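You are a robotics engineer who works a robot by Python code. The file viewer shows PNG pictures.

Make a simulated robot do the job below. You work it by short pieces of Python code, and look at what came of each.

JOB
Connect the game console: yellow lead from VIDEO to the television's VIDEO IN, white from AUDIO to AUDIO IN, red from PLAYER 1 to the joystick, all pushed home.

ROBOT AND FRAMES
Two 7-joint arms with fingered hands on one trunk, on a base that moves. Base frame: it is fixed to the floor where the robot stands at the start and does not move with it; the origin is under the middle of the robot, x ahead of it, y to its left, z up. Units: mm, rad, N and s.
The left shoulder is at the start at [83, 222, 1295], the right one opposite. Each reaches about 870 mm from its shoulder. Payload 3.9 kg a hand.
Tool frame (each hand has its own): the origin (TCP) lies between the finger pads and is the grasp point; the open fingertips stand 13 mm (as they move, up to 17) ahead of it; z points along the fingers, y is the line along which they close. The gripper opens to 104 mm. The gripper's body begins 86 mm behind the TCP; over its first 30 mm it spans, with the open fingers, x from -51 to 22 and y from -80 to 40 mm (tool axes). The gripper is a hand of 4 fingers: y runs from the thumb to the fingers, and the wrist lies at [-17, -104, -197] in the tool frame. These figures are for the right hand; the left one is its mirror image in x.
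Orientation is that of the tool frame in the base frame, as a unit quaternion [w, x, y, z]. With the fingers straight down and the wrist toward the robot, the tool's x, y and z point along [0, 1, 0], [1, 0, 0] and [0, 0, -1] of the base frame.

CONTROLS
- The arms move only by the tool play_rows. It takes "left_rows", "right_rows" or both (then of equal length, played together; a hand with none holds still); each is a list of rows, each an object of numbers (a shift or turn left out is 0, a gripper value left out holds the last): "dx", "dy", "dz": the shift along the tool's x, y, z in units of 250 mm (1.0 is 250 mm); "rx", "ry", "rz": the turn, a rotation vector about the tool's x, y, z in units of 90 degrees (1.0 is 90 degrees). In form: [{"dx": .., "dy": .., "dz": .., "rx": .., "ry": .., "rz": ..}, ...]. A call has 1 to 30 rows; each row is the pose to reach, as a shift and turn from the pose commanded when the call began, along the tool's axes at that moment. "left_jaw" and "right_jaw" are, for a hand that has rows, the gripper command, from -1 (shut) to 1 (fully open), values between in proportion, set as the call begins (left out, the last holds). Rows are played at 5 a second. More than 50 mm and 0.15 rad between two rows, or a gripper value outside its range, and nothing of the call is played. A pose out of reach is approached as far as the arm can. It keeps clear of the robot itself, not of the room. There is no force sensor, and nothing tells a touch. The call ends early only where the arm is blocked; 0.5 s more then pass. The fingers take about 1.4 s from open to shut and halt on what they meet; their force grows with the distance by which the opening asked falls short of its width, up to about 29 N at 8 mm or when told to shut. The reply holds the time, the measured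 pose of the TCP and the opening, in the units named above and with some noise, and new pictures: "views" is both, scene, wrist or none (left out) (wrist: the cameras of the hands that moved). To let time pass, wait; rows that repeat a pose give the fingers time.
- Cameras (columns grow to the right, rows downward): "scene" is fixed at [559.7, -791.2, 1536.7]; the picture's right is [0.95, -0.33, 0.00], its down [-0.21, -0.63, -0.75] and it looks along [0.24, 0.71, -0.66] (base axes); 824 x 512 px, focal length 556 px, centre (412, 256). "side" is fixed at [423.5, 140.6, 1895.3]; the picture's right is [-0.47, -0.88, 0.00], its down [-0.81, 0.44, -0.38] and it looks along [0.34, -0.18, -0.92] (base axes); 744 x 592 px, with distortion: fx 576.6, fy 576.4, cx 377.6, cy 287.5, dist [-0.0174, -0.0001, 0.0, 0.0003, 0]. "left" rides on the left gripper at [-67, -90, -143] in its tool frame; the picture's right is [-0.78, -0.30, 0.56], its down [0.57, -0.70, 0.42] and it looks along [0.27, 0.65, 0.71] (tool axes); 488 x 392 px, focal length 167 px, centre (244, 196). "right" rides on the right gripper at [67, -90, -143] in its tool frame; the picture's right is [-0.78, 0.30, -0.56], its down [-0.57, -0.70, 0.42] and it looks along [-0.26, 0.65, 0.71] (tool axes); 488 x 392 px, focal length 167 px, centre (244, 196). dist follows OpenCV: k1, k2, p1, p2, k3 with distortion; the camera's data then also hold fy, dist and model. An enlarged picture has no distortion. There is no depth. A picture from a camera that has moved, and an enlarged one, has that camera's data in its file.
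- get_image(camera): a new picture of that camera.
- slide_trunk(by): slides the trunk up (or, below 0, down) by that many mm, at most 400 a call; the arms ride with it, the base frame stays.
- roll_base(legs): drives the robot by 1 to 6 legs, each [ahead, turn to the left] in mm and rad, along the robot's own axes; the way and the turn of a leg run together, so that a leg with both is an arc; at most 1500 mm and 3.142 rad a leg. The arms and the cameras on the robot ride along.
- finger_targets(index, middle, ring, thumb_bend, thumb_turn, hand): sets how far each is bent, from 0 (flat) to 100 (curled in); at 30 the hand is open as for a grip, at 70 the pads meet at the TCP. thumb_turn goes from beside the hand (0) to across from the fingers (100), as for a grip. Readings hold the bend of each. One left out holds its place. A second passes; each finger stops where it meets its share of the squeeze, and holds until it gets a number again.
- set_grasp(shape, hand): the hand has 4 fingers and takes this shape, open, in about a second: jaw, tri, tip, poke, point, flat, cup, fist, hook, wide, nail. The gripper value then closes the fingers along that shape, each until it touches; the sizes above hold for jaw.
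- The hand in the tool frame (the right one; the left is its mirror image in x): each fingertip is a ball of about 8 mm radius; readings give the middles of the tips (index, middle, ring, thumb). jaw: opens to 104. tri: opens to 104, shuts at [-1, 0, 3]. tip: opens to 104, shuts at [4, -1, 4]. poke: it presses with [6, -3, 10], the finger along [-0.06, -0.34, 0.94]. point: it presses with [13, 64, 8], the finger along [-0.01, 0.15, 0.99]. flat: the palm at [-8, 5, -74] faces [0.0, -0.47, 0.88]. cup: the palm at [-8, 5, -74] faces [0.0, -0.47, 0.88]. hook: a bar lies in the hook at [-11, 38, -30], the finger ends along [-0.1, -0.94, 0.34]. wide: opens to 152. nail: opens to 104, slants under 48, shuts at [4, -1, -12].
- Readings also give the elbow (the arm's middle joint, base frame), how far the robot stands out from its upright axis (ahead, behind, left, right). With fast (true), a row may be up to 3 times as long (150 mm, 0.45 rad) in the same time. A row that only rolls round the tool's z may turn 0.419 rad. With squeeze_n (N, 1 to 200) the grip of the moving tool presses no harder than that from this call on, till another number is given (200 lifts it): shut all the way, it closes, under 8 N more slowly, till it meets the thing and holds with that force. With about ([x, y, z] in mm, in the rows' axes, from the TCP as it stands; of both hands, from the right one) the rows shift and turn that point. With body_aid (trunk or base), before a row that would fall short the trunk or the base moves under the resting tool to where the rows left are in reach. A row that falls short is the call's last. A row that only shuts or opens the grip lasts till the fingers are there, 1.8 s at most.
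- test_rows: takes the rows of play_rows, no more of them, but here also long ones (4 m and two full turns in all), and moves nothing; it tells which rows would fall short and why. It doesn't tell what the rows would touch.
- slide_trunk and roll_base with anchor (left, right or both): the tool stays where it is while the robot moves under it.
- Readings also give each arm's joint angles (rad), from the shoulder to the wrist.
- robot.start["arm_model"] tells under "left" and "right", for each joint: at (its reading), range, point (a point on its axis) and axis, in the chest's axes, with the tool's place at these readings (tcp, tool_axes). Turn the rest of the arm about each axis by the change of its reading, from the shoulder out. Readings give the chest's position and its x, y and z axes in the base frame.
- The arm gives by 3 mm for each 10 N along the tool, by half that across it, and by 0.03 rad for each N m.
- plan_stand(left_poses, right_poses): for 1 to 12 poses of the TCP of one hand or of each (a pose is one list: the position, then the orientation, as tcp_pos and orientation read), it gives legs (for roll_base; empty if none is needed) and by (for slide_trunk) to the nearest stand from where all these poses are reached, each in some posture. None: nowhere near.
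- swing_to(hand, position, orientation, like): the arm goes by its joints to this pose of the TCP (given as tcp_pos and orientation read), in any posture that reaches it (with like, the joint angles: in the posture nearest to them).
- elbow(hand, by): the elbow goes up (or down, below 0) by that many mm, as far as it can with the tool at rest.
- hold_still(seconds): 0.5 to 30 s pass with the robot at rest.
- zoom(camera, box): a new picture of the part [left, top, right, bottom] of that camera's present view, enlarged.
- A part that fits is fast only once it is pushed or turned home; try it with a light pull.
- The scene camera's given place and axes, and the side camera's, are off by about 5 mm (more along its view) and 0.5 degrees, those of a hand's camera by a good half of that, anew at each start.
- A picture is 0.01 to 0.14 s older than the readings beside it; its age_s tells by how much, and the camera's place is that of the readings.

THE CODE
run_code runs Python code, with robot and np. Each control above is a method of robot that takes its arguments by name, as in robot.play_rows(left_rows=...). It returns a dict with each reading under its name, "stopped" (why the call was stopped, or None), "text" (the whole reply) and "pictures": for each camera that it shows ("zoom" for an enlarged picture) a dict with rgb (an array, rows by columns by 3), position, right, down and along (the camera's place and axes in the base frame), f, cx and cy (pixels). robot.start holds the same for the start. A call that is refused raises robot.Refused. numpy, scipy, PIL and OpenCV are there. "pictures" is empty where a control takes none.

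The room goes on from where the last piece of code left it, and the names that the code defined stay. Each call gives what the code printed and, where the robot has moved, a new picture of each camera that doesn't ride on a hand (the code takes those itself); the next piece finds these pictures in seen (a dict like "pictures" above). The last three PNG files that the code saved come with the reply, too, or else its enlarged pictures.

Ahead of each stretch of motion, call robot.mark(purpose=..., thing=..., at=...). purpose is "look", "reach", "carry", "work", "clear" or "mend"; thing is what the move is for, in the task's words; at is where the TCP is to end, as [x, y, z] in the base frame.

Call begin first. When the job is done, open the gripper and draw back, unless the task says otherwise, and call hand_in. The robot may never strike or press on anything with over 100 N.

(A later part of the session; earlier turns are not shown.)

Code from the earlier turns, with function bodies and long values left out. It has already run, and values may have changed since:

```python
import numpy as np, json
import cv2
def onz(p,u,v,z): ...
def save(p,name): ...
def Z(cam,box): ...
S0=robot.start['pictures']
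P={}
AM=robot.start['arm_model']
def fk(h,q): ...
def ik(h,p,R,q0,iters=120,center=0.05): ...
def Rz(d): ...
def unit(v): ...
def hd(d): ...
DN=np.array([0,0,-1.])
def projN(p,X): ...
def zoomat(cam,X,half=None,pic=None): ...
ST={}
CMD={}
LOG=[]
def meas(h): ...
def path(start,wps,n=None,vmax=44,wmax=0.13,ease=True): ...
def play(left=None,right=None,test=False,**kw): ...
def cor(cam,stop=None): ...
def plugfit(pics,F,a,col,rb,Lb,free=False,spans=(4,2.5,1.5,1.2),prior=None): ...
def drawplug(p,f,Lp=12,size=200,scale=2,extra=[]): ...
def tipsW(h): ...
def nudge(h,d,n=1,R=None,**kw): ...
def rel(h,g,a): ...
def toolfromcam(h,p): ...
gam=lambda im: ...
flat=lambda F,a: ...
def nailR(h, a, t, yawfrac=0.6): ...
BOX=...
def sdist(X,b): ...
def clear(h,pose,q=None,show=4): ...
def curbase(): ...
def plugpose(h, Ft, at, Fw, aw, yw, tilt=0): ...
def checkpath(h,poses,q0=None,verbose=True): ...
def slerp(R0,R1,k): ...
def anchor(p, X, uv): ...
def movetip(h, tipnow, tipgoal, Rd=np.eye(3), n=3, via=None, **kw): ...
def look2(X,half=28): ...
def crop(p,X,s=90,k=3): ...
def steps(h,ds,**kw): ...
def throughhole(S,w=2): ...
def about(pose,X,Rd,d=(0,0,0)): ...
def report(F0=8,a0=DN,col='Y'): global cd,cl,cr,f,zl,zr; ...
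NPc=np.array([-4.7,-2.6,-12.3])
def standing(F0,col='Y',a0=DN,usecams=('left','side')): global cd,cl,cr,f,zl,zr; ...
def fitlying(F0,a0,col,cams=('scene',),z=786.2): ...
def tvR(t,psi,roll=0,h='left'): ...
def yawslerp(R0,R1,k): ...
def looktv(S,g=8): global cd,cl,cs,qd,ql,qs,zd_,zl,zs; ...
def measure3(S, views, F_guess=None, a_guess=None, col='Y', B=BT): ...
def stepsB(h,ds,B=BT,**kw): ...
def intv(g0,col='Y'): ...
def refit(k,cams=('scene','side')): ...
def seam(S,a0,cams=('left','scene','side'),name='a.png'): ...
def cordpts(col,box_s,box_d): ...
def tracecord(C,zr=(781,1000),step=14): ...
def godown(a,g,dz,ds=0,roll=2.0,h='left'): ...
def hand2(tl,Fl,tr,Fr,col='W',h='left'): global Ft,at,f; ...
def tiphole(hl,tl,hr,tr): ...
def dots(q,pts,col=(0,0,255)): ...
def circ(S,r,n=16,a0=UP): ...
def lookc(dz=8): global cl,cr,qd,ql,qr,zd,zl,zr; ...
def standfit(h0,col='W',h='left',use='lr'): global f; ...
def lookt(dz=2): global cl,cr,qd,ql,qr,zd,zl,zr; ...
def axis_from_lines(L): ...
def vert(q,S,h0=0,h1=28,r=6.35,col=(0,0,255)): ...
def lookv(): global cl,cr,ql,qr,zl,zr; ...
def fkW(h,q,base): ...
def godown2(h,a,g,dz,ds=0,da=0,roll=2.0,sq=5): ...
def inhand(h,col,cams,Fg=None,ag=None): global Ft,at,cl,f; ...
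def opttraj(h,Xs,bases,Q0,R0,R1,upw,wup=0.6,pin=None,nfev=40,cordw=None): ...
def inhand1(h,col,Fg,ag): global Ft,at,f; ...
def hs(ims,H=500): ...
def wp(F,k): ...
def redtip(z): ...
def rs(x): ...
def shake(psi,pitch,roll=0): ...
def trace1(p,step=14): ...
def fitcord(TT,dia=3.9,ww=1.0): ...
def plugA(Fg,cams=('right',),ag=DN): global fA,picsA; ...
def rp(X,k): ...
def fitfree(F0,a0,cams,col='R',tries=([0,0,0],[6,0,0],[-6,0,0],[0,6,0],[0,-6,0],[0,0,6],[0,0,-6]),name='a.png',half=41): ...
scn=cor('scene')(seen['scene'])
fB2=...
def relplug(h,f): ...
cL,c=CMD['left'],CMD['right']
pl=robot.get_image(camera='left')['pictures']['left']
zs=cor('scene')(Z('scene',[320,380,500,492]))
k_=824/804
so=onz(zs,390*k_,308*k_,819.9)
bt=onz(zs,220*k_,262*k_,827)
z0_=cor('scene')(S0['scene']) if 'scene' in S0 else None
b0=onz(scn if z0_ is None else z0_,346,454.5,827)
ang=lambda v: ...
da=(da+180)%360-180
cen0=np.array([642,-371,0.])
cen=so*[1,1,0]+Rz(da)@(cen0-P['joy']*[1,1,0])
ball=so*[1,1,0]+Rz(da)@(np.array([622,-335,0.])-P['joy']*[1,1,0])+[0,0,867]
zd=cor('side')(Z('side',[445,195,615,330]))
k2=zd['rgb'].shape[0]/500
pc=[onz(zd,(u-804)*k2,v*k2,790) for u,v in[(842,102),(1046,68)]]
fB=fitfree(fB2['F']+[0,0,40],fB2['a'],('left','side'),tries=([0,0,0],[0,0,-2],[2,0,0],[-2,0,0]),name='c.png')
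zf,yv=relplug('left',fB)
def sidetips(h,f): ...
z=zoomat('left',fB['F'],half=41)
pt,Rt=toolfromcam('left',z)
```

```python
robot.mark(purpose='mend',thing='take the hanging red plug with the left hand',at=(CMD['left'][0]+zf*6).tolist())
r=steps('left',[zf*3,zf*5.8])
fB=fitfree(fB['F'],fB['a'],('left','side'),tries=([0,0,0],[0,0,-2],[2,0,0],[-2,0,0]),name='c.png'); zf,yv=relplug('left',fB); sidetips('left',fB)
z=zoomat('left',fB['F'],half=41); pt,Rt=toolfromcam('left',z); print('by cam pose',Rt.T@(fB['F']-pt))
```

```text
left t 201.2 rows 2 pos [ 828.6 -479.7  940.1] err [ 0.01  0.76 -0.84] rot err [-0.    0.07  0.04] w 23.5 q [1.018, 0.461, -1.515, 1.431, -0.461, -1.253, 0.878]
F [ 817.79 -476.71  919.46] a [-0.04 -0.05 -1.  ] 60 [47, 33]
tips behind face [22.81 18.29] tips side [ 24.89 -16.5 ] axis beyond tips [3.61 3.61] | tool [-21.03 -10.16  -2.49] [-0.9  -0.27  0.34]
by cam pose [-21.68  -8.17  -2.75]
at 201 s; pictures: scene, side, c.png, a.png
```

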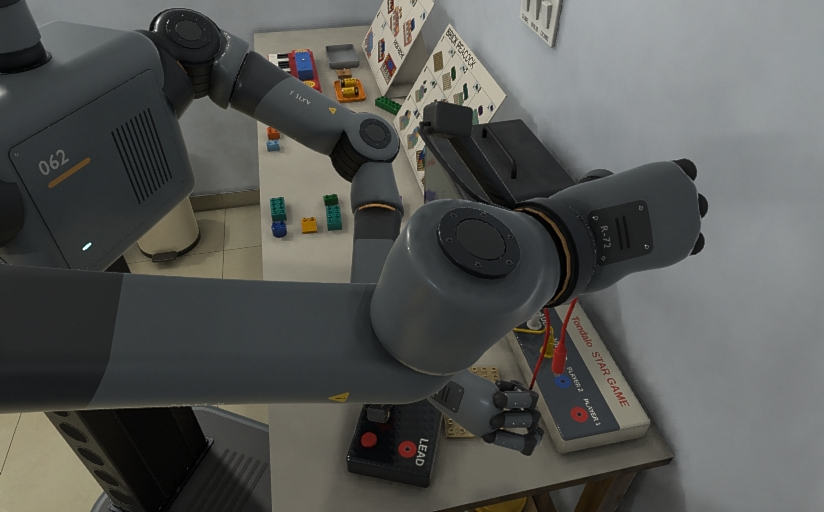

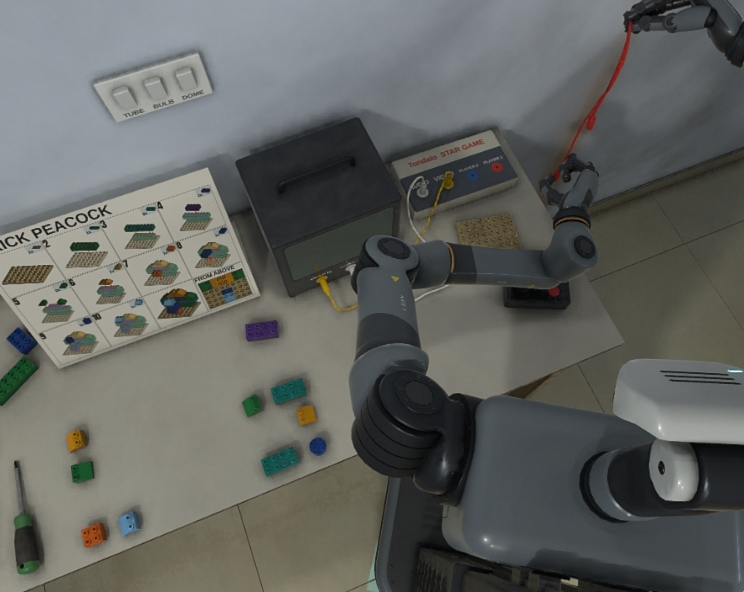

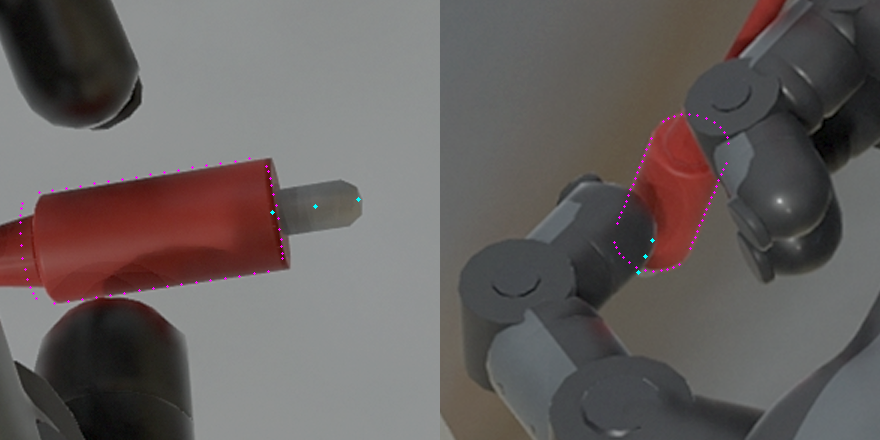

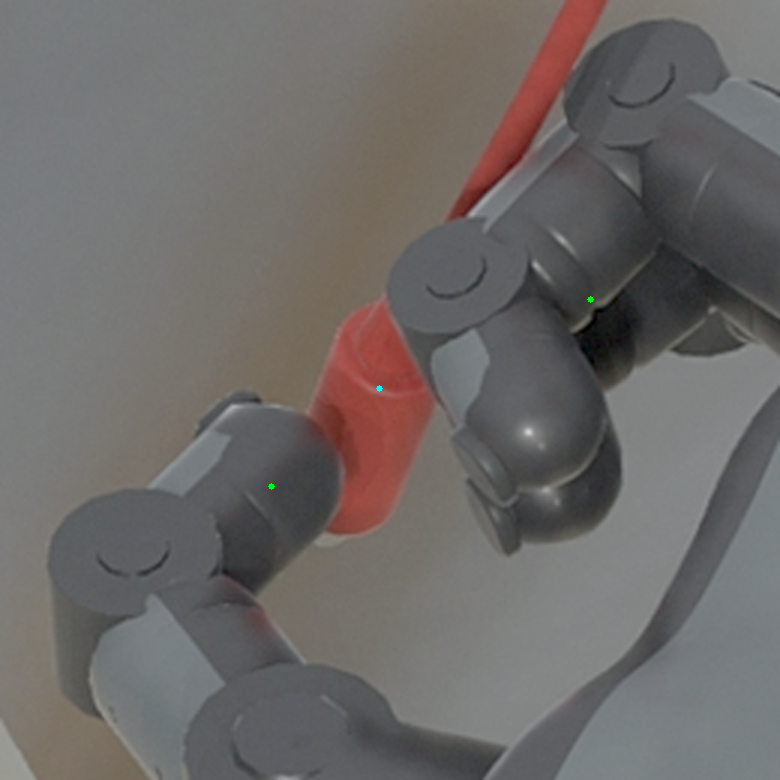

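```python
r=steps('left',[zf*1.3+[0,0,0.5]])
r=play(left=[CMD['left']],left_jaw=-1,squeeze_n=5)
fB=fitfree(fB['F'],fB['a'],('left','side'),tries=([0,0,0],[0,0,-2],[2,0,0],[-2,0,0],[0,-2,-1]),name='c.png'); zf,yv=relplug('left',fB); sidetips('left',fB)
z=zoomat('left',fB['F'],half=41); pt,Rt=toolfromcam('left',z); print('by cam pose',Rt.T@(fB['F']-pt))
```

```text
left t 201.8 rows 1 pos [ 829.2 -477.4  942.4] err [-0.68  3.03  1.01] rot err [ 0.11 -0.01  0.12] w 23.5 q [1.019, 0.464, -1.513, 1.433, -0.459, -1.25, 0.876]
left t 203.4 rows 1 pos [ 829.1 -477.5  942.4] err [-0.78  2.93  1.01] rot err [ 0.11 -0.01  0.12] w 5.3 q [1.019, 0.464, -1.513, 1.433, -0.459, -1.25, 0.876]
F [ 821.67 -476.4   919.16] a [-0.02 -0.06 -1.  ] 51 [38, 22]
tips behind face [21.86 23.91] tips side [ 12.21 -12.3 ] axis beyond tips [6.22 6.22] | tool [-22.68  -8.9    1.68] [-0.9  -0.26  0.35]
by cam pose [-21.5   -8.47   0.59]
at 204 s; pictures: scene, side, c.png, a.png
```

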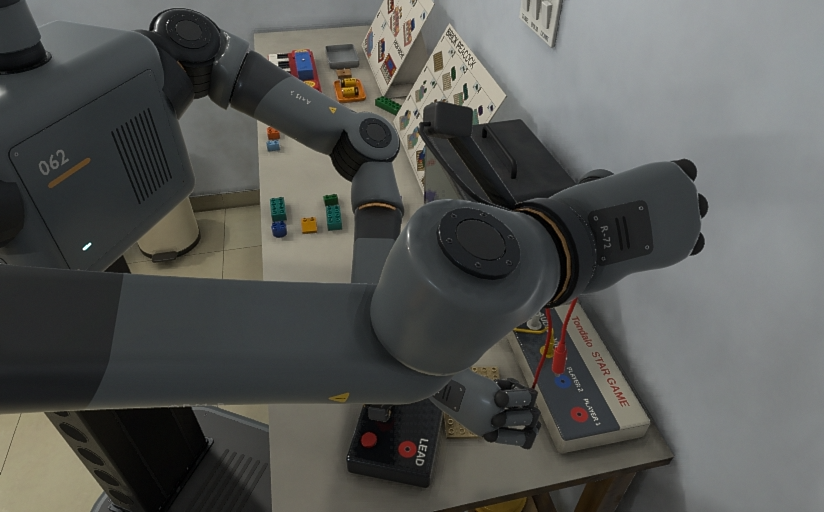

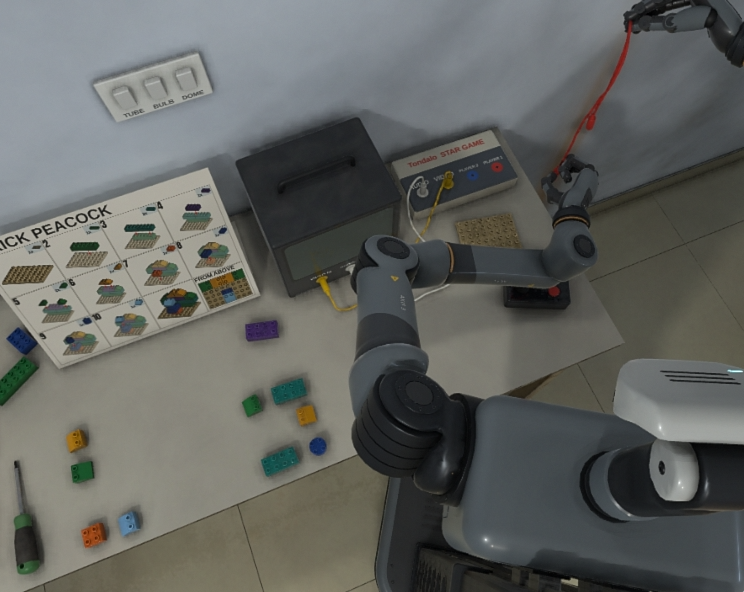

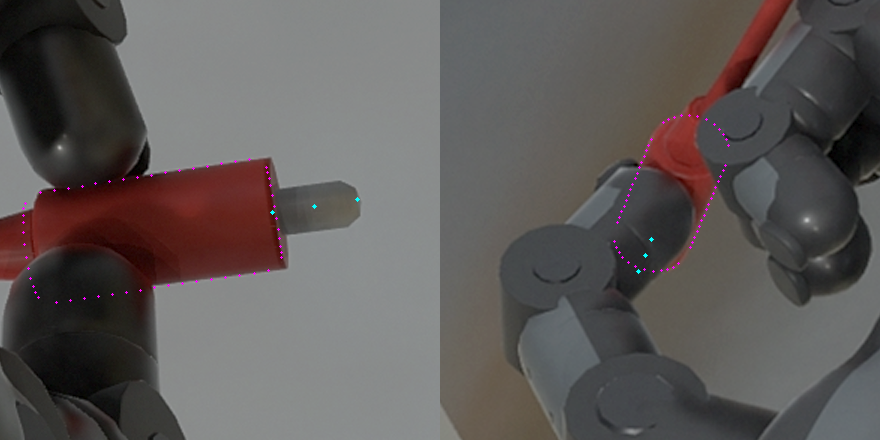

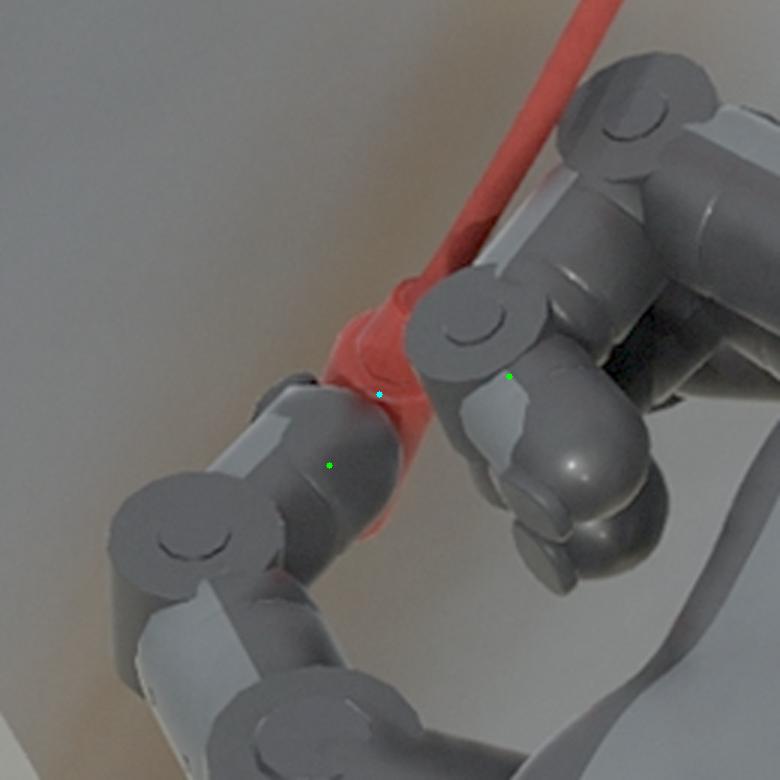

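```python
def seat(h,F0,a0,n=3,cams=('side',)):
    out=[]
    others=[cor(c_)(zoomat(c_,F0-a0*10,half=41 if c_ in('left','right') else None)) for c_ in cams]
    for k in range(n):
        z=zoomat(h,F0-a0*10,half=30); p=cor(h)(z); pt,Rt=toolfromcam(h,z); best=None
        for d in([0,0,0],[0,0,-1.5],[0,0,1.5]):
            f1=plugfit([p],F0+d,a0,'R',6.35,27.9,spans=(4,3,2,1.5,1.2),prior=lambda F,a:np.r_[(a-a0)*30,(F-F0)*0.05])
            if best is None or f1['inl']>best['inl']: best=f1
        out.append(np.r_[Rt.T@(best['F']-pt),Rt.T@best['a'],best['inl']])
    out=np.array(out); print(out); save(drawplug(p,best,9.8,size=240,scale=1.5),'a.png')
    Fm,am=out[:,:3].mean(0),unit(out[:,3:6].mean(0)); m_=np.array([1,1,1]) if h=='left' else np.array([-1,1,1]); v=Fm-NPc*m_; v=v-am*(v@am); print('offset of axis from pinch centre (tool)',v,'behind face',(Fm-NPc*m_)@am)
    return Fm,am
Fm,am=seat('left',fB['F'],fB['a'])
zs=cor('scene')(zoomat('scene',fB['F']+[0,0,40])); zd=cor('side')(zoomat('side',fB['F']+[0,0,20])); save(hs([gam(zs['rgb']),gam(zd['rgb'])]),'b.png')
```

```text
[[-21.72  -7.84   2.43  -0.9   -0.27   0.36  35.  ]
 [-20.19  -5.94   5.17  -0.9   -0.26   0.36  34.  ]
 [-21.76  -7.9    2.36  -0.9   -0.27   0.36  36.  ]]
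offset of axis from pinch centre (tool) [2.82 1.1  7.93] behind face 21.593204253908702
at 204 s; pictures: a.png, b.png
```

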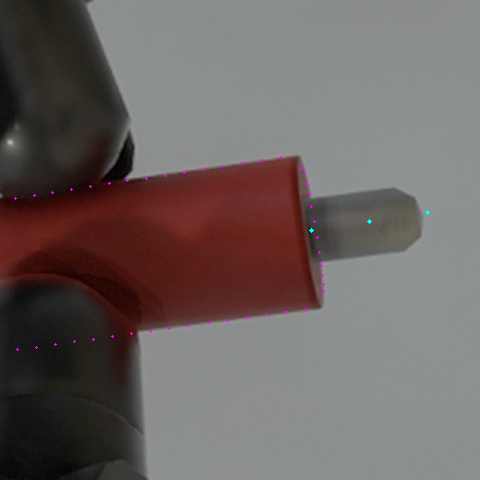

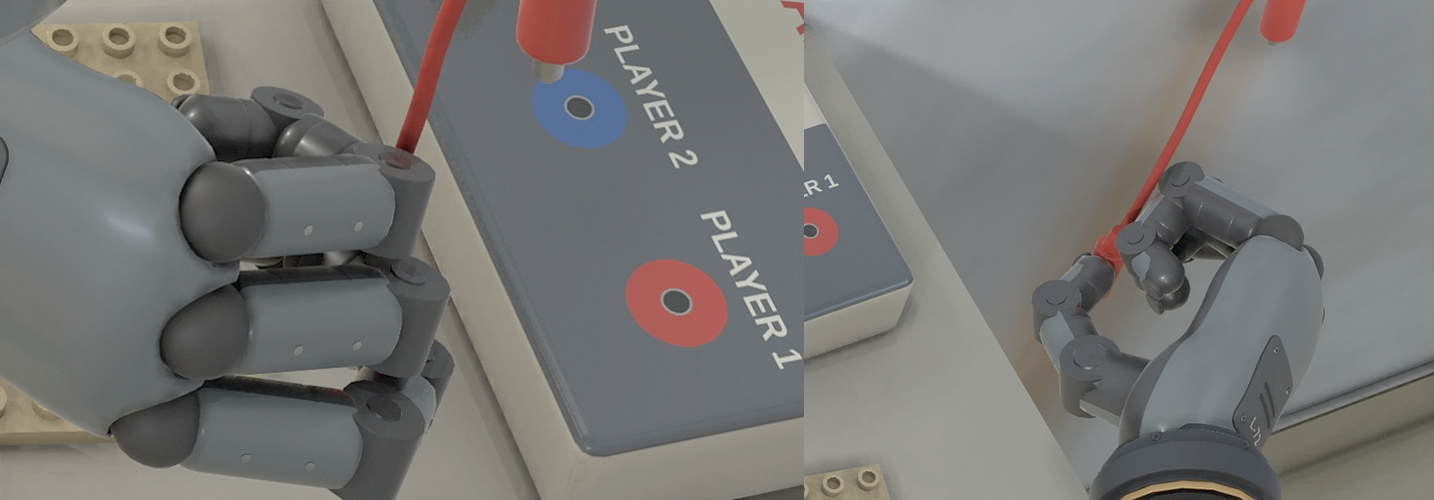

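```python
def fkA(h,q,base):
    bx,by,bh,cz=base; B=Rz(bh); c_=np.array([bx,by,cz]); pp,RR,pts,axs=fk(h,q); return pts@B.T+c_,axs@B.T
for tt,px in((153.8,(293,121)),(159.5,(279.3,274.2)),(136.5,None)):
    L_=min([l for l in LOG if 'left_joint angles' in l and 'chest position' in l],key=lambda l:abs(l['time']-tt)); cp=L_['chest position']; ax=L_['chest axes'][0]; b=(cp[0],cp[1],np.degrees(np.arctan2(ax[1],ax[0])),cp[2])
    pts,axs=fkA('left',np.array(L_['left_joint angles']),b); ks=np.arange(-120,120.); uv=projN(scn,pts[5]+np.outer(ks,axs[5]))
    if px: d=np.linalg.norm(uv-px,axis=1); print(L_['time'],'cap at',ks[d.argmin()],d.min(),axs[5].round(2))
pts,axs=fkA('left',np.array(ST['left_joint angles']),curbase()); print(pts[5],axs[5],pts[3])
for nm in('left','right'): print(AM[nm]['axis'][5])
```

```text
153.8 cap at 94.0 1.6264191152476553 [ 0.73 -0.04 -0.69]
159.3 cap at 95.0 1.4388238352737892 [ 0.5  -0.53 -0.69]
[ 645.43 -365.48  997.39] [ 0.15  0.35 -0.92] [ 737.    -43.76 1083.13]
[-0.7387, -0.38, -0.5568]
[0.766, -0.2825, 0.5774]
at 204 s; pictures: none, as the robot has not moved
```

```python
BOX['wplug']=(P['cA'][:2].tolist(),0,[6.4,6.4],[821,862])
def armclear(h,pose,q0,show=4,base=None):
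    base=base or curbase(); bx,by,bh,cz=base; B=Rz(bh); c_=np.array([bx,by,cz])
    q,e1,e2,_=ik(h,B.T@(pose[0]-c_),B.T@pose[1],q0,center=0.0); pts,axs=fkA(h,q,base); ax=axs[5]*(1 if h=='left' else -1); u=unit(pts[3]-pts[5]); u=unit(u-ax*(u@ax)); v=np.cross(ax,u)
    Xs=[('cap',pts[5]+ax*86+34*(u*np.cos(t)+v*np.sin(t)),10) for t in np.linspace(0,2*np.pi,10,endpoint=False)]
    Xs+=[('slab',(pts[5]+ax*55)*(1-k)+(pts[4]+ax*10)*k,42) for k in np.linspace(0,1,6)]+[('elbow',pts[3],62),('w6',pts[5],48)]
    out=[(round(float(sdist(X,b)[0]-r_)),n,bn) for n,X,r_ in Xs for bn,b in BOX.items()]+clear(h,pose,None,6); out.sort(); res=[]
    for o in out:
        if o[1:] not in [r_[1:] for r_ in res]: res.append(o)
    return q,round(e1),res[:show],pts
S=P['cP1']; Ft=np.array([-22.5,-8.3,-0.5]); at=unit(np.array([-0.9,-0.26,0.35]))
cL,c=CMD['left'],CMD['right']
for yw,tl in((-86,0),(-96,4),(-102,4),(-102,7)):
    q=np.array(ST['left_joint angles']); pf,Rf=plugpose('left',Ft,at,S,DN,hd(yw),tl)
    for p_ in path(cL,[(pf+[0,0,60],Rf),(pf,Rf)])[1::2]+[(pf,Rf)]: q,e,cl_,pts=armclear('left',p_,q)
    print(yw,tl,e,q.round(2),cl_,pts[3].round())
```

```text
-86 0 0 [ 0.97  0.46 -1.6   0.97 -0.64 -0.9   1.18] [(-2, 'cam', 'plate'), (3, 'cam', 'joy'), (5, 'thIP', 'console'), (10, 'cap', 'plate')] [ 731.  -35. 1068.]
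-96 4 0 [ 0.96  0.57 -1.55  1.02 -0.8  -0.68  1.3 ] [(6, 'thIP', 'console'), (9, 'cam', 'plate'), (15, 'cam', 'joy'), (15, 'thMP', 'console')] [ 747.   -9. 1078.]
-102 4 0 [ 0.95  0.61 -1.52  1.01 -1.   -0.56  1.45] [(6, 'thIP', 'console'), (8, 'slab', 'tv'), (9, 'cam', 'plate'), (15, 'thMP', 'console')] [ 751.    2. 1081.]
-102 7 0 [ 0.93  0.62 -1.47  1.02 -0.97 -0.5   1.4 ] [(6, 'thIP', 'console'), (7, 'slab', 'tv'), (17, 'thMP', 'console'), (18, 'cam', 'plate')] [ 751.    5. 1079.]
at 204 s; pictures: none, as the robot has not moved
```

```python
pf,Rf=plugpose('left',Ft,at,S,DN,hd(-94),6)
W=[(pf+[-45,-8,100],slerp(cL[1],Rf,0.7)),(pf+[-3,0,62],Rf),(pf+[0,0,24],Rf)]
psL=path(cL,W,vmax=24); q=np.array(ST['left_joint angles']); mn=99
for p_ in psL+[(pf,Rf)]: q,e,cl_,pts=armclear('left',p_,q,5); print(p_[0].round(),e,cl_); mn=min(mn,cl_[0][0])
psR=path(c,[(c[0]+[25,-22,-50],c[1]),(np.array([883,-562,1140.]),c[1])],n=len(psL))
t=play(left=psL,right=psR,test=True); print(t,mn)
if t.startswith('every row') and mn>3:
    robot.mark(purpose='carry',thing='red plug to PLAYER 1',at=W[-1][0].tolist())
    r=play(left=psL,right=psR); print(ST['left_elbow'])
    X=S+[0,0,12]; zl=zoomat('left',X+[0,0,6],half=41); cl=cor('left')(zl); zd=cor('side')(zoomat('side',X)); zs=cor('scene')(zoomat('scene',X))
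    ql,qd,qs=crop(cl,X+[0,0,6],s=190,k=1.5),crop(zd,X,s=95,k=3),crop(zs,X,s=95,k=3); save(np.hstack([ql['rgb'],qd['rgb'],qs['rgb']]),'a.png')
```

```text
[ 843. -476.  942.] 0 [(13, 'cap', 'ball'), (20, 'slab', 'ball'), (35, 'cam', 'ball'), (62, 'stalk', 'ball'), (64, 'wrist', 'ball')]
[ 859. -470.  942.] 0 [(14, 'cap', 'ball'), (23, 'slab', 'ball'), (29, 'cam', 'ball'), (58, 'stalk', 'ball'), (66, 'wrist', 'ball')]
[ 878. -464.  942.] 0 [(18, 'cap', 'ball'), (25, 'cam', 'ball'), (29, 'slab', 'ball'), (61, 'stalk', 'ball'), (70, 'slab', 'tv')]
[ 897. -458.  942.] 0 [(29, 'cap', 'ball'), (34, 'cam', 'ball'), (42, 'slab', 'ball'), (61, 'slab', 'tv'), (70, 'stalk', 'ball')]
[ 915. -453.  942.] 0 [(48, 'cap', 'ball'), (50, 'cam', 'ball'), (51, 'slab', 'tv'), (58, 'slab', 'ball'), (83, 'cam', 'joy')]
[ 936. -449.  930.] 0 [(39, 'slab', 'tv'), (66, 'cam', 'ball'), (66, 'cap', 'ball'), (73, 'slab', 'ball'), (75, 'cam', 'joy')]
[ 950. -447.  912.] 0 [(29, 'slab', 'tv'), (61, 'cam', 'joy'), (74, 'thIP', 'yplug'), (76, 'thIP', 'console'), (78, 'cam', 'ball')]
[ 954. -446.  896.] 0 [(26, 'slab', 'tv'), (48, 'cam', 'joy'), (59, 'thIP', 'console'), (66, 'thIP', 'yplug'), (68, 'cam', 'plate')]
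[ 956. -446.  880.] 0 [(26, 'slab', 'tv'), (34, 'cam', 'joy'), (43, 'thIP', 'console'), (52, 'cam', 'plate'), (54, 'thMP', 'console')]
[ 956. -446.  866.] 0 [(23, 'cam', 'joy'), (27, 'slab', 'tv'), (30, 'thIP', 'console'), (39, 'cam', 'plate'), (40, 'thMP', 'console')]
[ 956. -446.  842.] 0 [(6, 'thIP', 'console'), (11, 'cam', 'joy'), (15, 'cam', 'plate'), (16, 'thMP', 'console'), (18, 'iDIP', 'console')]
every row is in reach
left fingertips at the last pose, as now bent (base frame): [[941.0, -453.0, 867.0], [916.0, -432.0, 898.0], [918.0, -423.0, 917.0], [945.0, -429.0, 869.0]]
right fingertips at the last pose, as now bent (base frame): [[887.0, -557.0, 1146.0], [888.0, -566.0, 1130.0], [882.0, -579.0, 1118.0], [878.0, -557.0, 1136.0]] 6
left t 206.6 rows 10 pos [ 955.9 -443.   865.9] err [-0.25  3.21 -0.36] rot err [0.13 0.17 0.19] w 5.6 q [0.979, 0.625, -1.529, 1.15, -0.637, -0.709, 1.157]
right t 206.6 rows 10 pos [ 882.1 -561.2 1141.5] err [-0.9  0.8  1.5] rot err [ 0.22 -0.28 -0.12] w 0.0 q [1.613, 0.848, -1.93, 1.129, 0.817, 0.545, 2.016]
[757.3, -0.1, 1090.9]
at 207 s; pictures: scene, side, a.png
```

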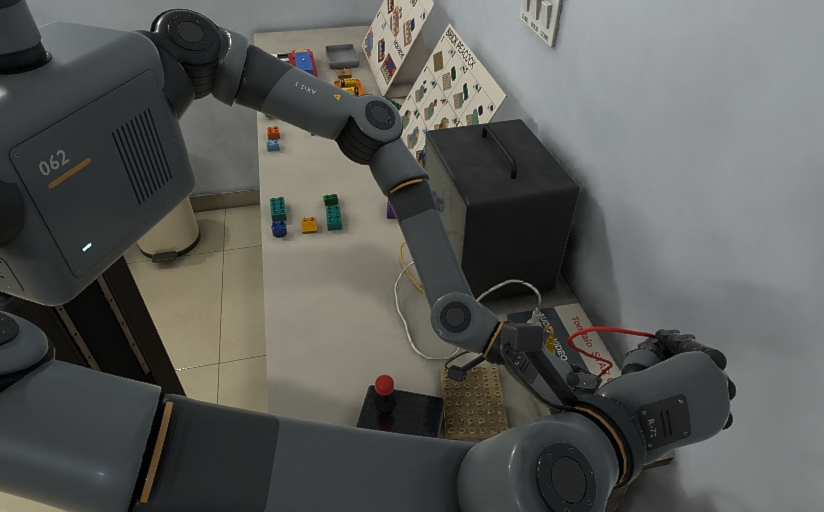

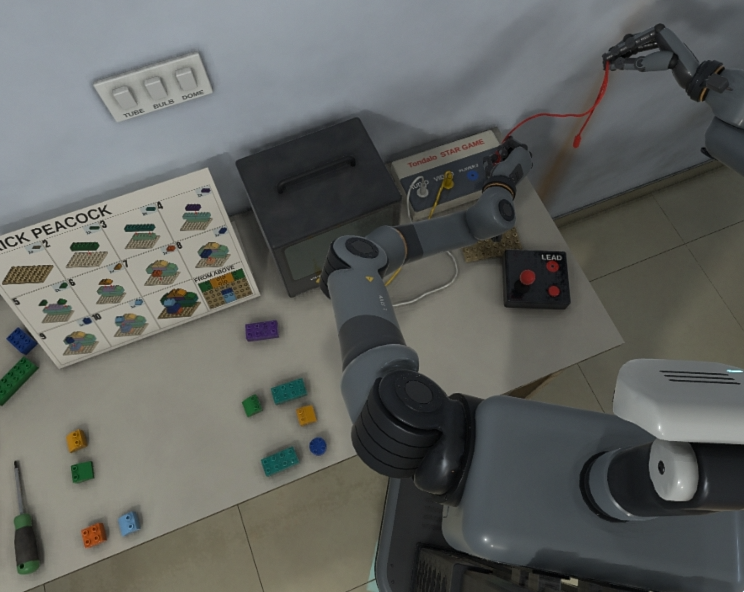

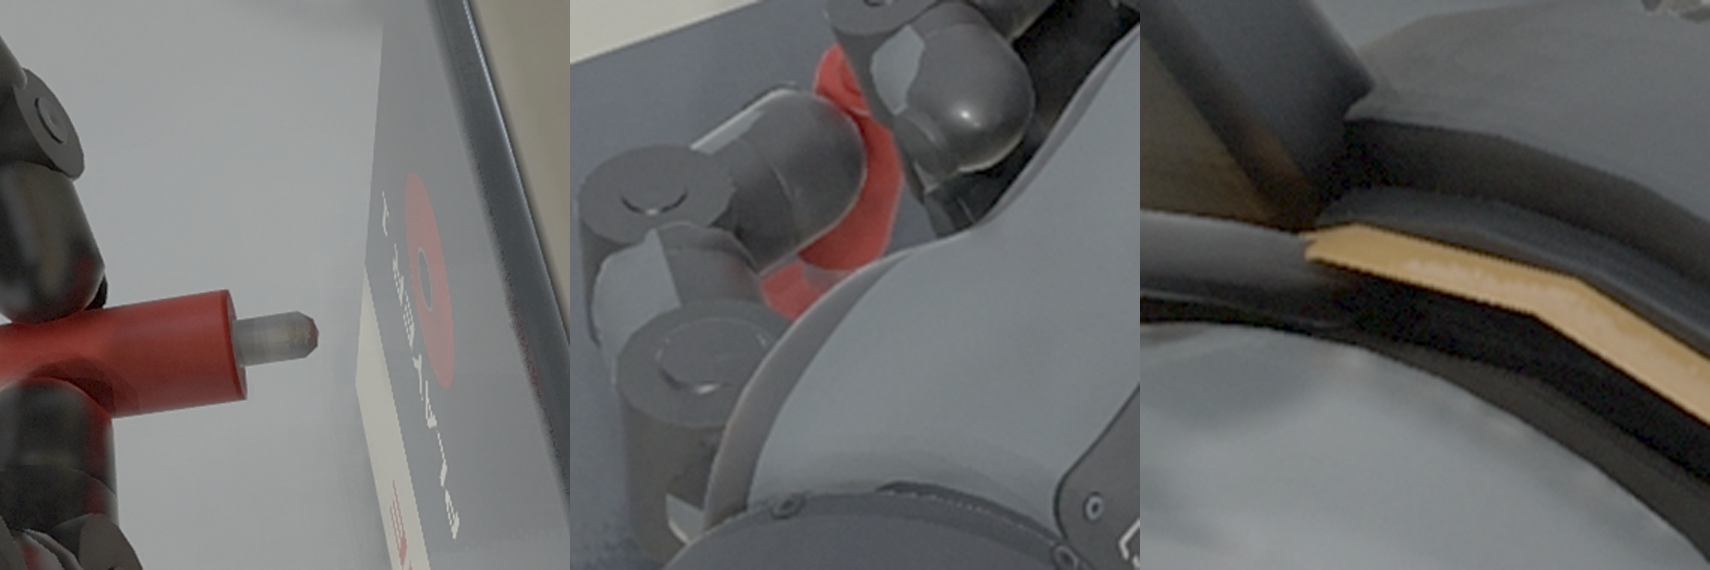

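```python
pr=robot.get_image(camera='right')['pictures']['right']; zr=zoomat('right',S+[0,0,10],half=30); cr=cor('right')(zr); print(cr['position'])
save(hs([gam(pr['rgb']),dots(dict(cr,rgb=gam(cr['rgb'])),circ(S,12.5))]),'a.png')
pm,Rm=meas('left'); fB=fitfree(pm+Rm@Ft,Rm@at,('left','side'),tries=([0,0,0],[0,0,-2],[2,0,0],[-2,0,0],[0,2,0]),name='c.png'); print(fB['F']+fB['a']*9.5-S); relplug('left',fB)
```

```text
[ 729.51 -581.71 1239.61]
F [ 945.96 -437.76  845.42] a [-0.1   0.01 -0.99] 46 [37, 21]
[ 0.83  4.72 14.83]
tips behind face [19.92 22.23] tips side [ 13.73 -10.75] axis beyond tips [4.79 4.79] | tool [-21.22  -9.75  -0.34] [-0.9  -0.25  0.35]
at 207 s; pictures: a.png, c.png
```

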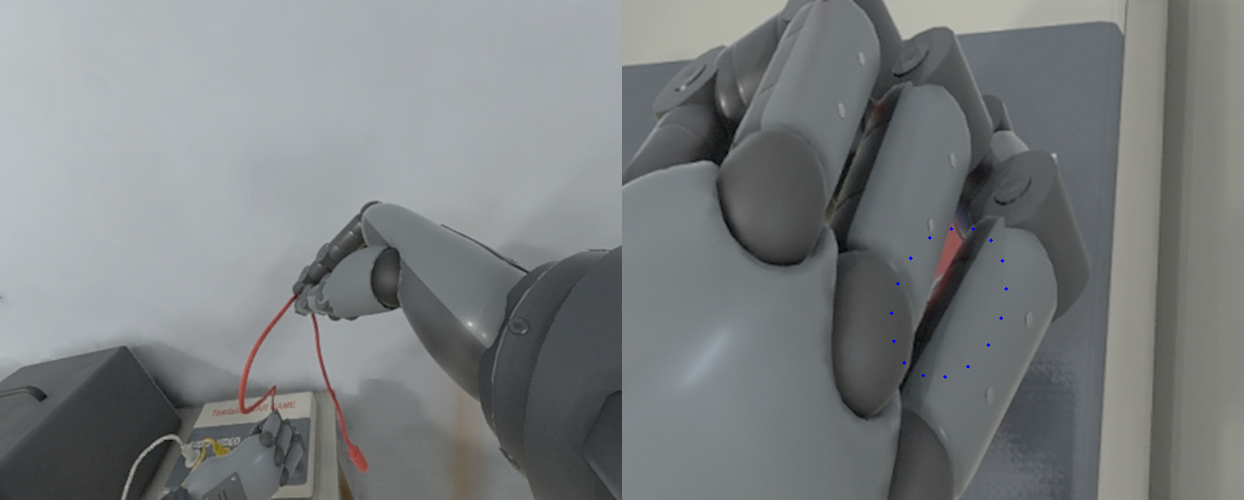

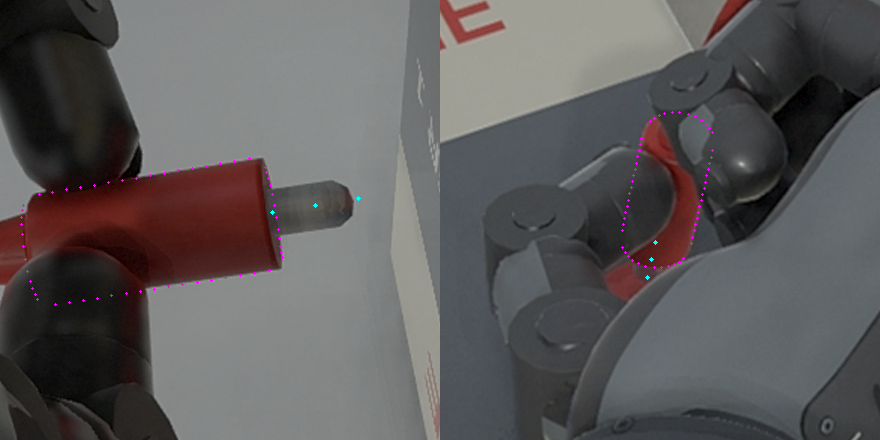

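```python
c=CMD['right']; tgt=(np.array([775,-612,865.]),Rz(-6)@c[1]); psR=path(c,[(np.array([830,-600,1000.]),Rz(-3)@c[1]),tgt],vmax=34)
q=np.array(ST['right_joint angles'])
for p_ in psR[2::3]+[tgt]: q,e,cl_,pts=armclear('right',p_,q,3); print(p_[0].round(),e,q.round(2),cl_)
t=play(right=psR,test=True); print(t)
if t.startswith('every row'):
    robot.mark(purpose='look',thing='side view of the red pin over PLAYER 1',at=tgt[0].tolist())
    r=play(right=psR)
    X=S+[0,0,12]; zl,zr=look2(X); cl,cr=cor('left')(zl),cor('right')(zr); zs=cor('scene')(zoomat('scene',X))
    ql,qr,qs=crop(cl,X+[0,0,3],s=190,k=1.5),crop(cr,X,s=95,k=3),crop(zs,X,s=95,k=3); save(np.hstack([ql['rgb'],qr['rgb'],qs['rgb']]),'a.png'); print(cr['position'])
```

```text
[ 857. -585. 1069.] 0 [ 1.46  0.86 -1.88  1.12  0.85  0.56  1.87] [(158, 'iDIP', 'wall'), (160, 'iPIP', 'wall'), (163, 'mPIP', 'wall')]
[ 818. -604.  970.] 0 [ 1.25  0.85 -1.81  1.09  0.9   0.61  1.67] [(183, 'thIP', 'table'), (194, 'cap', 'table'), (195, 'iDIP', 'wall')]
[ 783. -612.  884.] 0 [ 1.08  0.79 -1.78  0.98  0.94  0.68  1.54] [(109, 'thIP', 'table'), (131, 'thMP', 'table'), (133, 'cap', 'table')]
[ 775. -612.  865.] 0 [ 1.04  0.77 -1.78  0.95  0.95  0.71  1.52] [(95, 'thIP', 'table'), (117, 'thMP', 'table'), (120, 'cap', 'table')]
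every row is in reach
right fingertips at the last pose, as now bent (base frame): [[780.0, -607.0, 871.0], [780.0, -616.0, 855.0], [773.0, -628.0, 842.0], [772.0, -606.0, 861.0]]
right t 209.6 rows 10 pos [ 772.7 -610.   865.9] err [-2.3  2.   0.9] rot err [-0.01 -0.12 -0.09] w 0.0 q [1.035, 0.785, -1.754, 0.976, 0.93, 0.693, 1.518]
[ 620.79 -614.73  962.91]
at 210 s; pictures: scene, side, a.png
```

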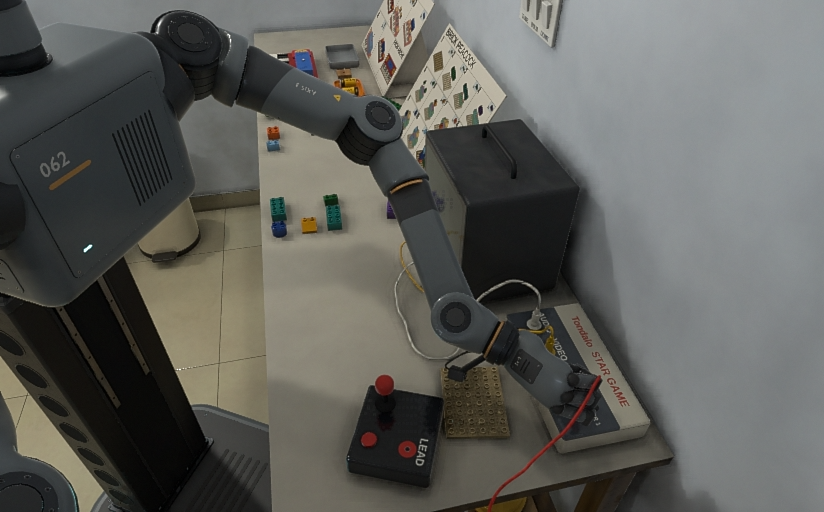

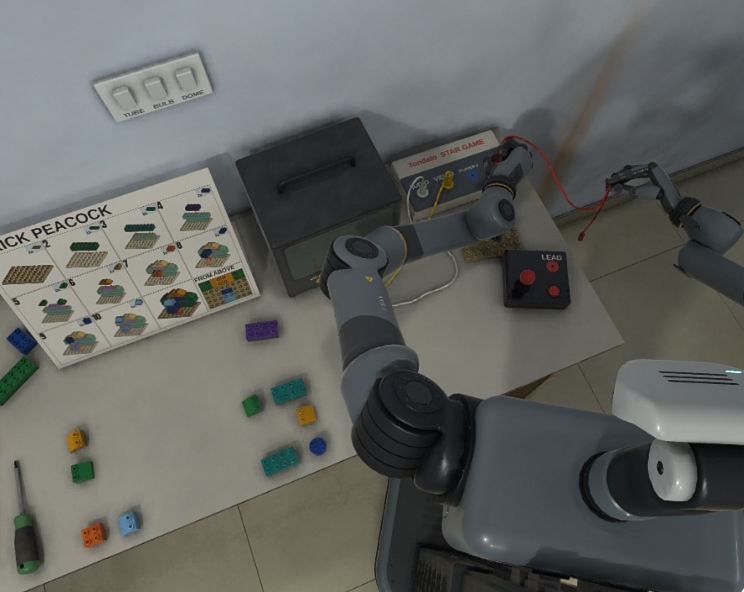

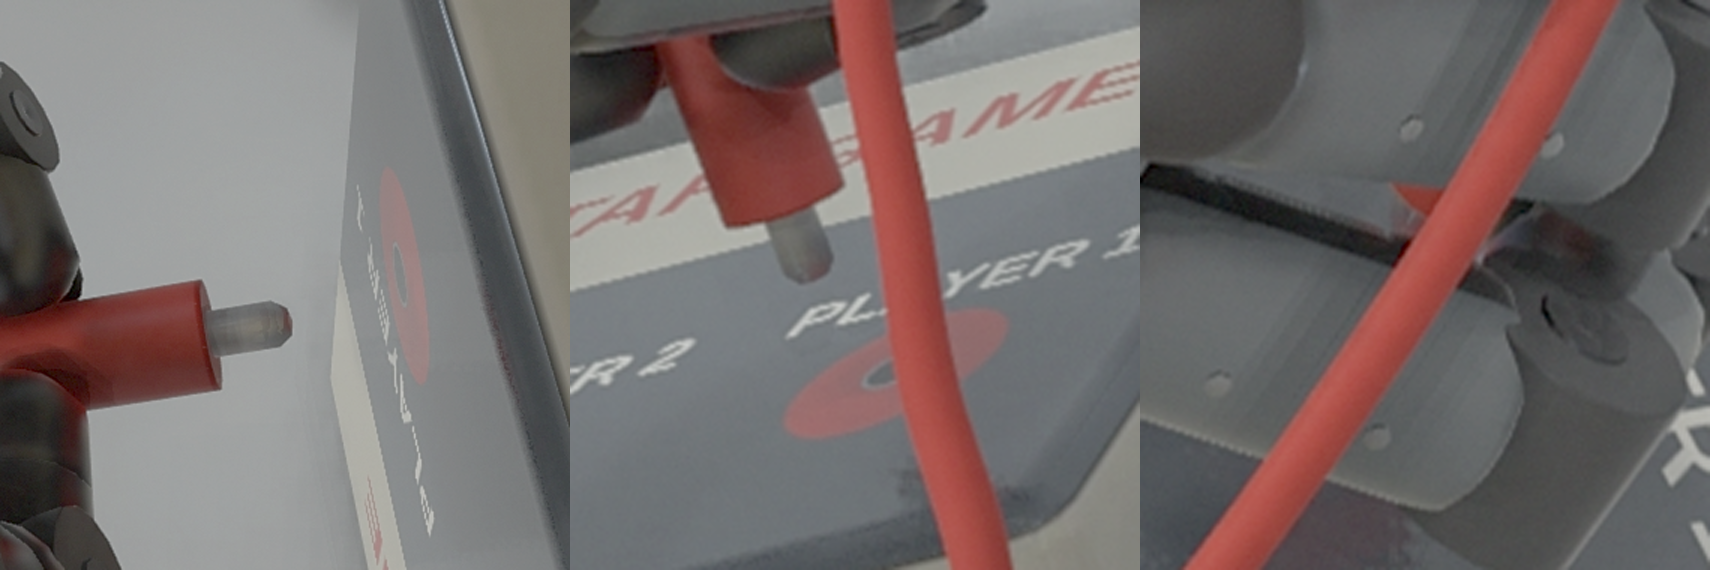

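```python
tip=tiphole((402,275),(293,322),(326,372.5),(242,280))
print(axis_from_lines([(ql,(85,299),(202,281)),(ql,(92,409),(220,388)),(qr,(100,62),(152,220)),(qr,(238,92),(272,183))]))
cL,c=CMD['left'],CMD['right']; d=S+[0,0,2.8]-tip; print(d)
psR=path(c,[about(c,c[0],Rz(-9))],n=3,ease=False)
r=play(left=[(cL[0]+d*k,cL[1]) for k in(0.4,0.8,1)],right=psR)
def lookp(dz=4,hl=41,hr=20):
    global zl,zr,cl,cr,ql,qr
    X=S+[0,0,dz]; zl=zoomat('left',X+[0,0,6],half=hl); zr=zoomat('right',X,half=hr); cl,cr=cor('left')(zl),cor('right')(zr)
    ql,qr=crop(cl,X+[0,0,4],s=150,k=2),crop(cr,X,s=150,k=2); save(np.hstack([ql['rgb'],qr['rgb']]),'a.png'); print('cams',cl['position'],cr['position'])
lookp()
```

```text
tip-S [ 0.91  4.03 13.35] [0.25, 0.25] cam shifts [-0.4  -0.1  -1.77] [ 0.04 -0.39 -0.38]
[-0.16  0.05 -0.99]
[ -0.91  -4.03 -10.55]
left t 211.1 rows 3 pos [ 955.  -449.3  856.8] err [-0.25  0.95  1.09] rot err [0.13 0.17 0.19] w 5.7 q [0.974, 0.588, -1.532, 1.094, -0.66, -0.698, 1.182]
right t 211.1 rows 3 pos [ 773.1 -609.9  866.1] err [-1.9  2.1  1.1] rot err [ 0.18 -0.09 -0.25] w 0.0 q [0.916, 0.876, -1.499, 1.229, 1.145, 0.438, 1.176]
cams [ 797.29 -351.24  839.44] [ 622.82 -589.95  964.01]
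at 211 s; pictures: scene, side, a.png
```

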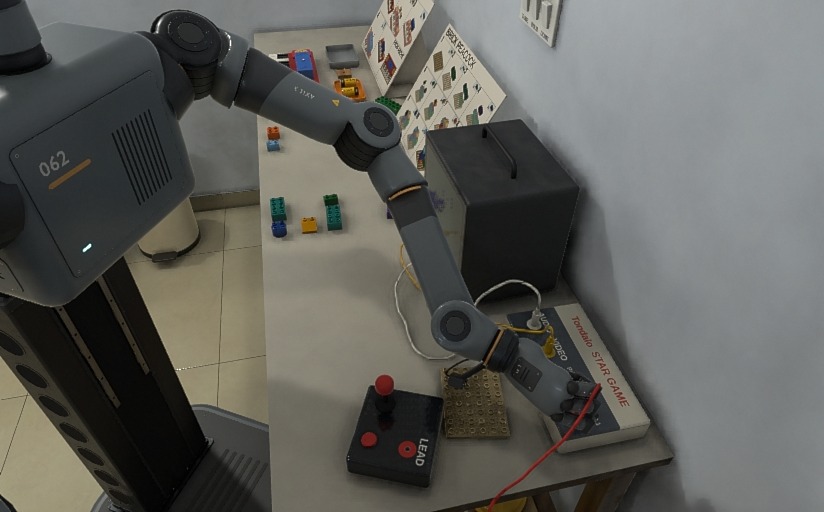

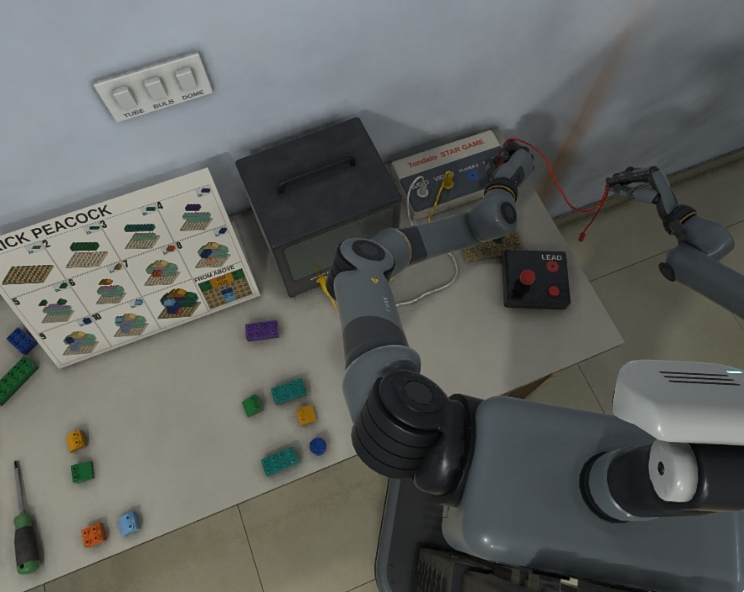

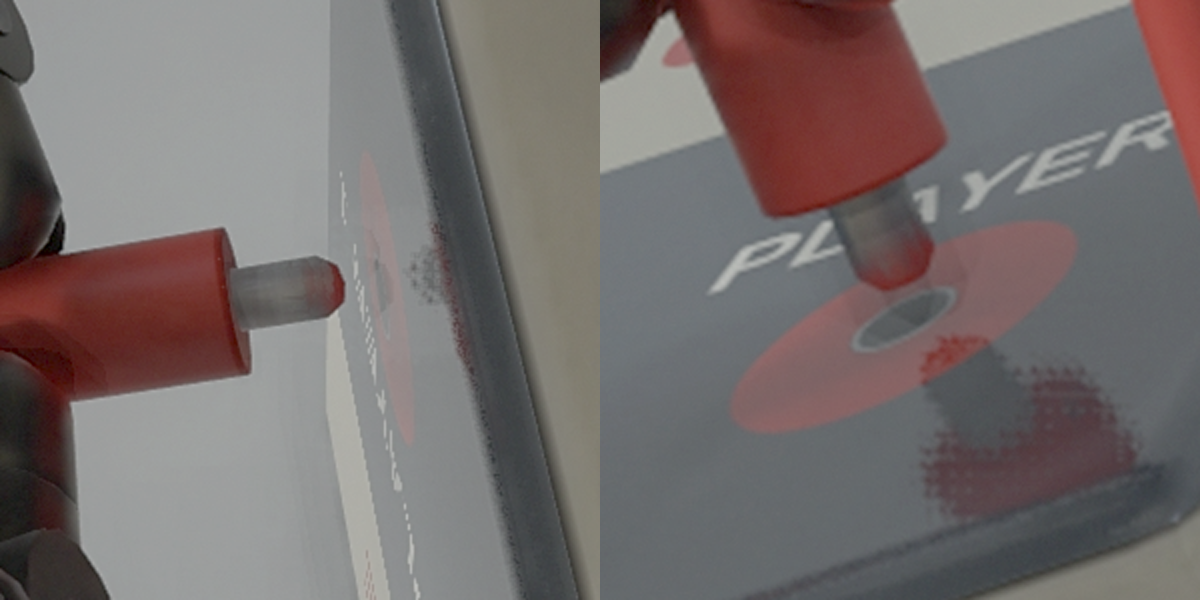

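```python
tip=tiphole((385,297),(345,284),(305,320),(298,283))
print(tip,S)
```

```text
tip-S [-0.68 -1.24  3.28] [0.13, 0.13] cam shifts [-0.3  -0.32 -0.89] [-0.6  -0.69 -2.09]
[ 943.47 -443.63  824.42] [ 944.15 -442.39  821.14]
at 211 s; pictures: none, as the robot has not moved
```

```python
lookp()
print(CMD['left'][0],meas('left')[0])
```

```text
cams [ 797.29 -351.24  839.44] [ 622.82 -589.95  964.01]
[ 955.25 -450.25  855.71] [ 955.  -449.3  856.8]
at 211 s; pictures: a.png
```

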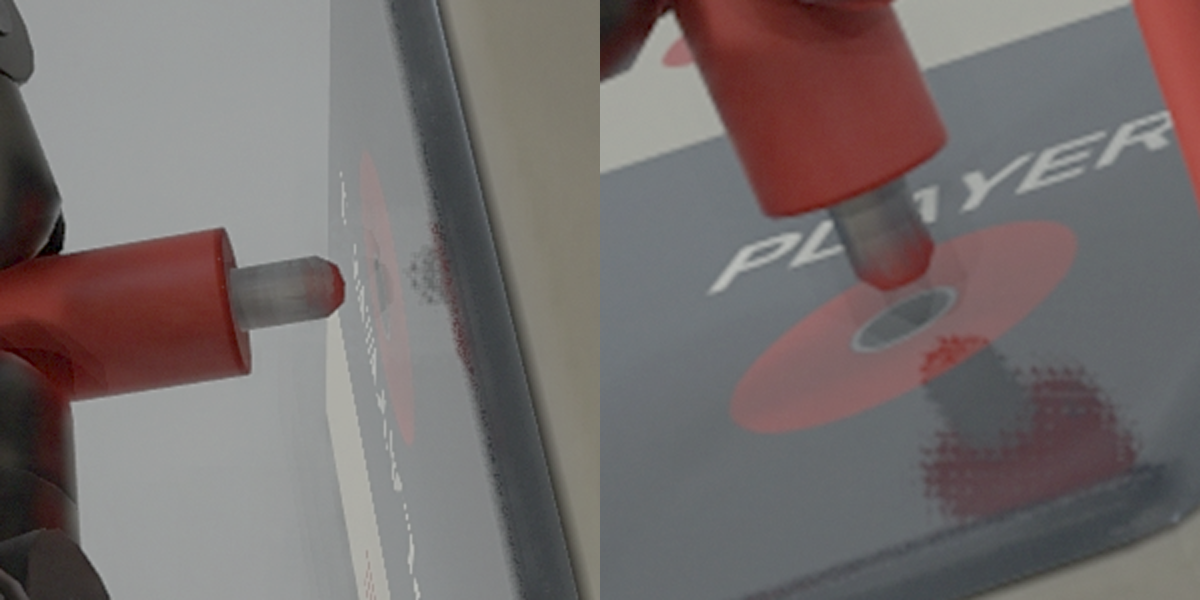

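```python
ax=axis_from_lines([(ql,(40,333),(345,284)),(qr,(190,20),(298,283))]); print(ax)
robot.mark(purpose='work',thing='red plug into PLAYER 1',at=[956,-448,843])
r=nudge('left',[0.7,1.4,-1.8])
lookp()
```

```text
[-0.16  0.05 -0.99]
left t 211.5 rows 1 pos [ 955.5 -447.7  852.6] err [-0.45  1.15 -1.31] rot err [0.13 0.17 0.19] w 5.7 q [0.97, 0.585, -1.532, 1.087, -0.668, -0.696, 1.19]
cams [ 797.19 -349.35  836.14] [ 621.42 -591.44  964.41]
at 212 s; pictures: scene, side, a.png
```

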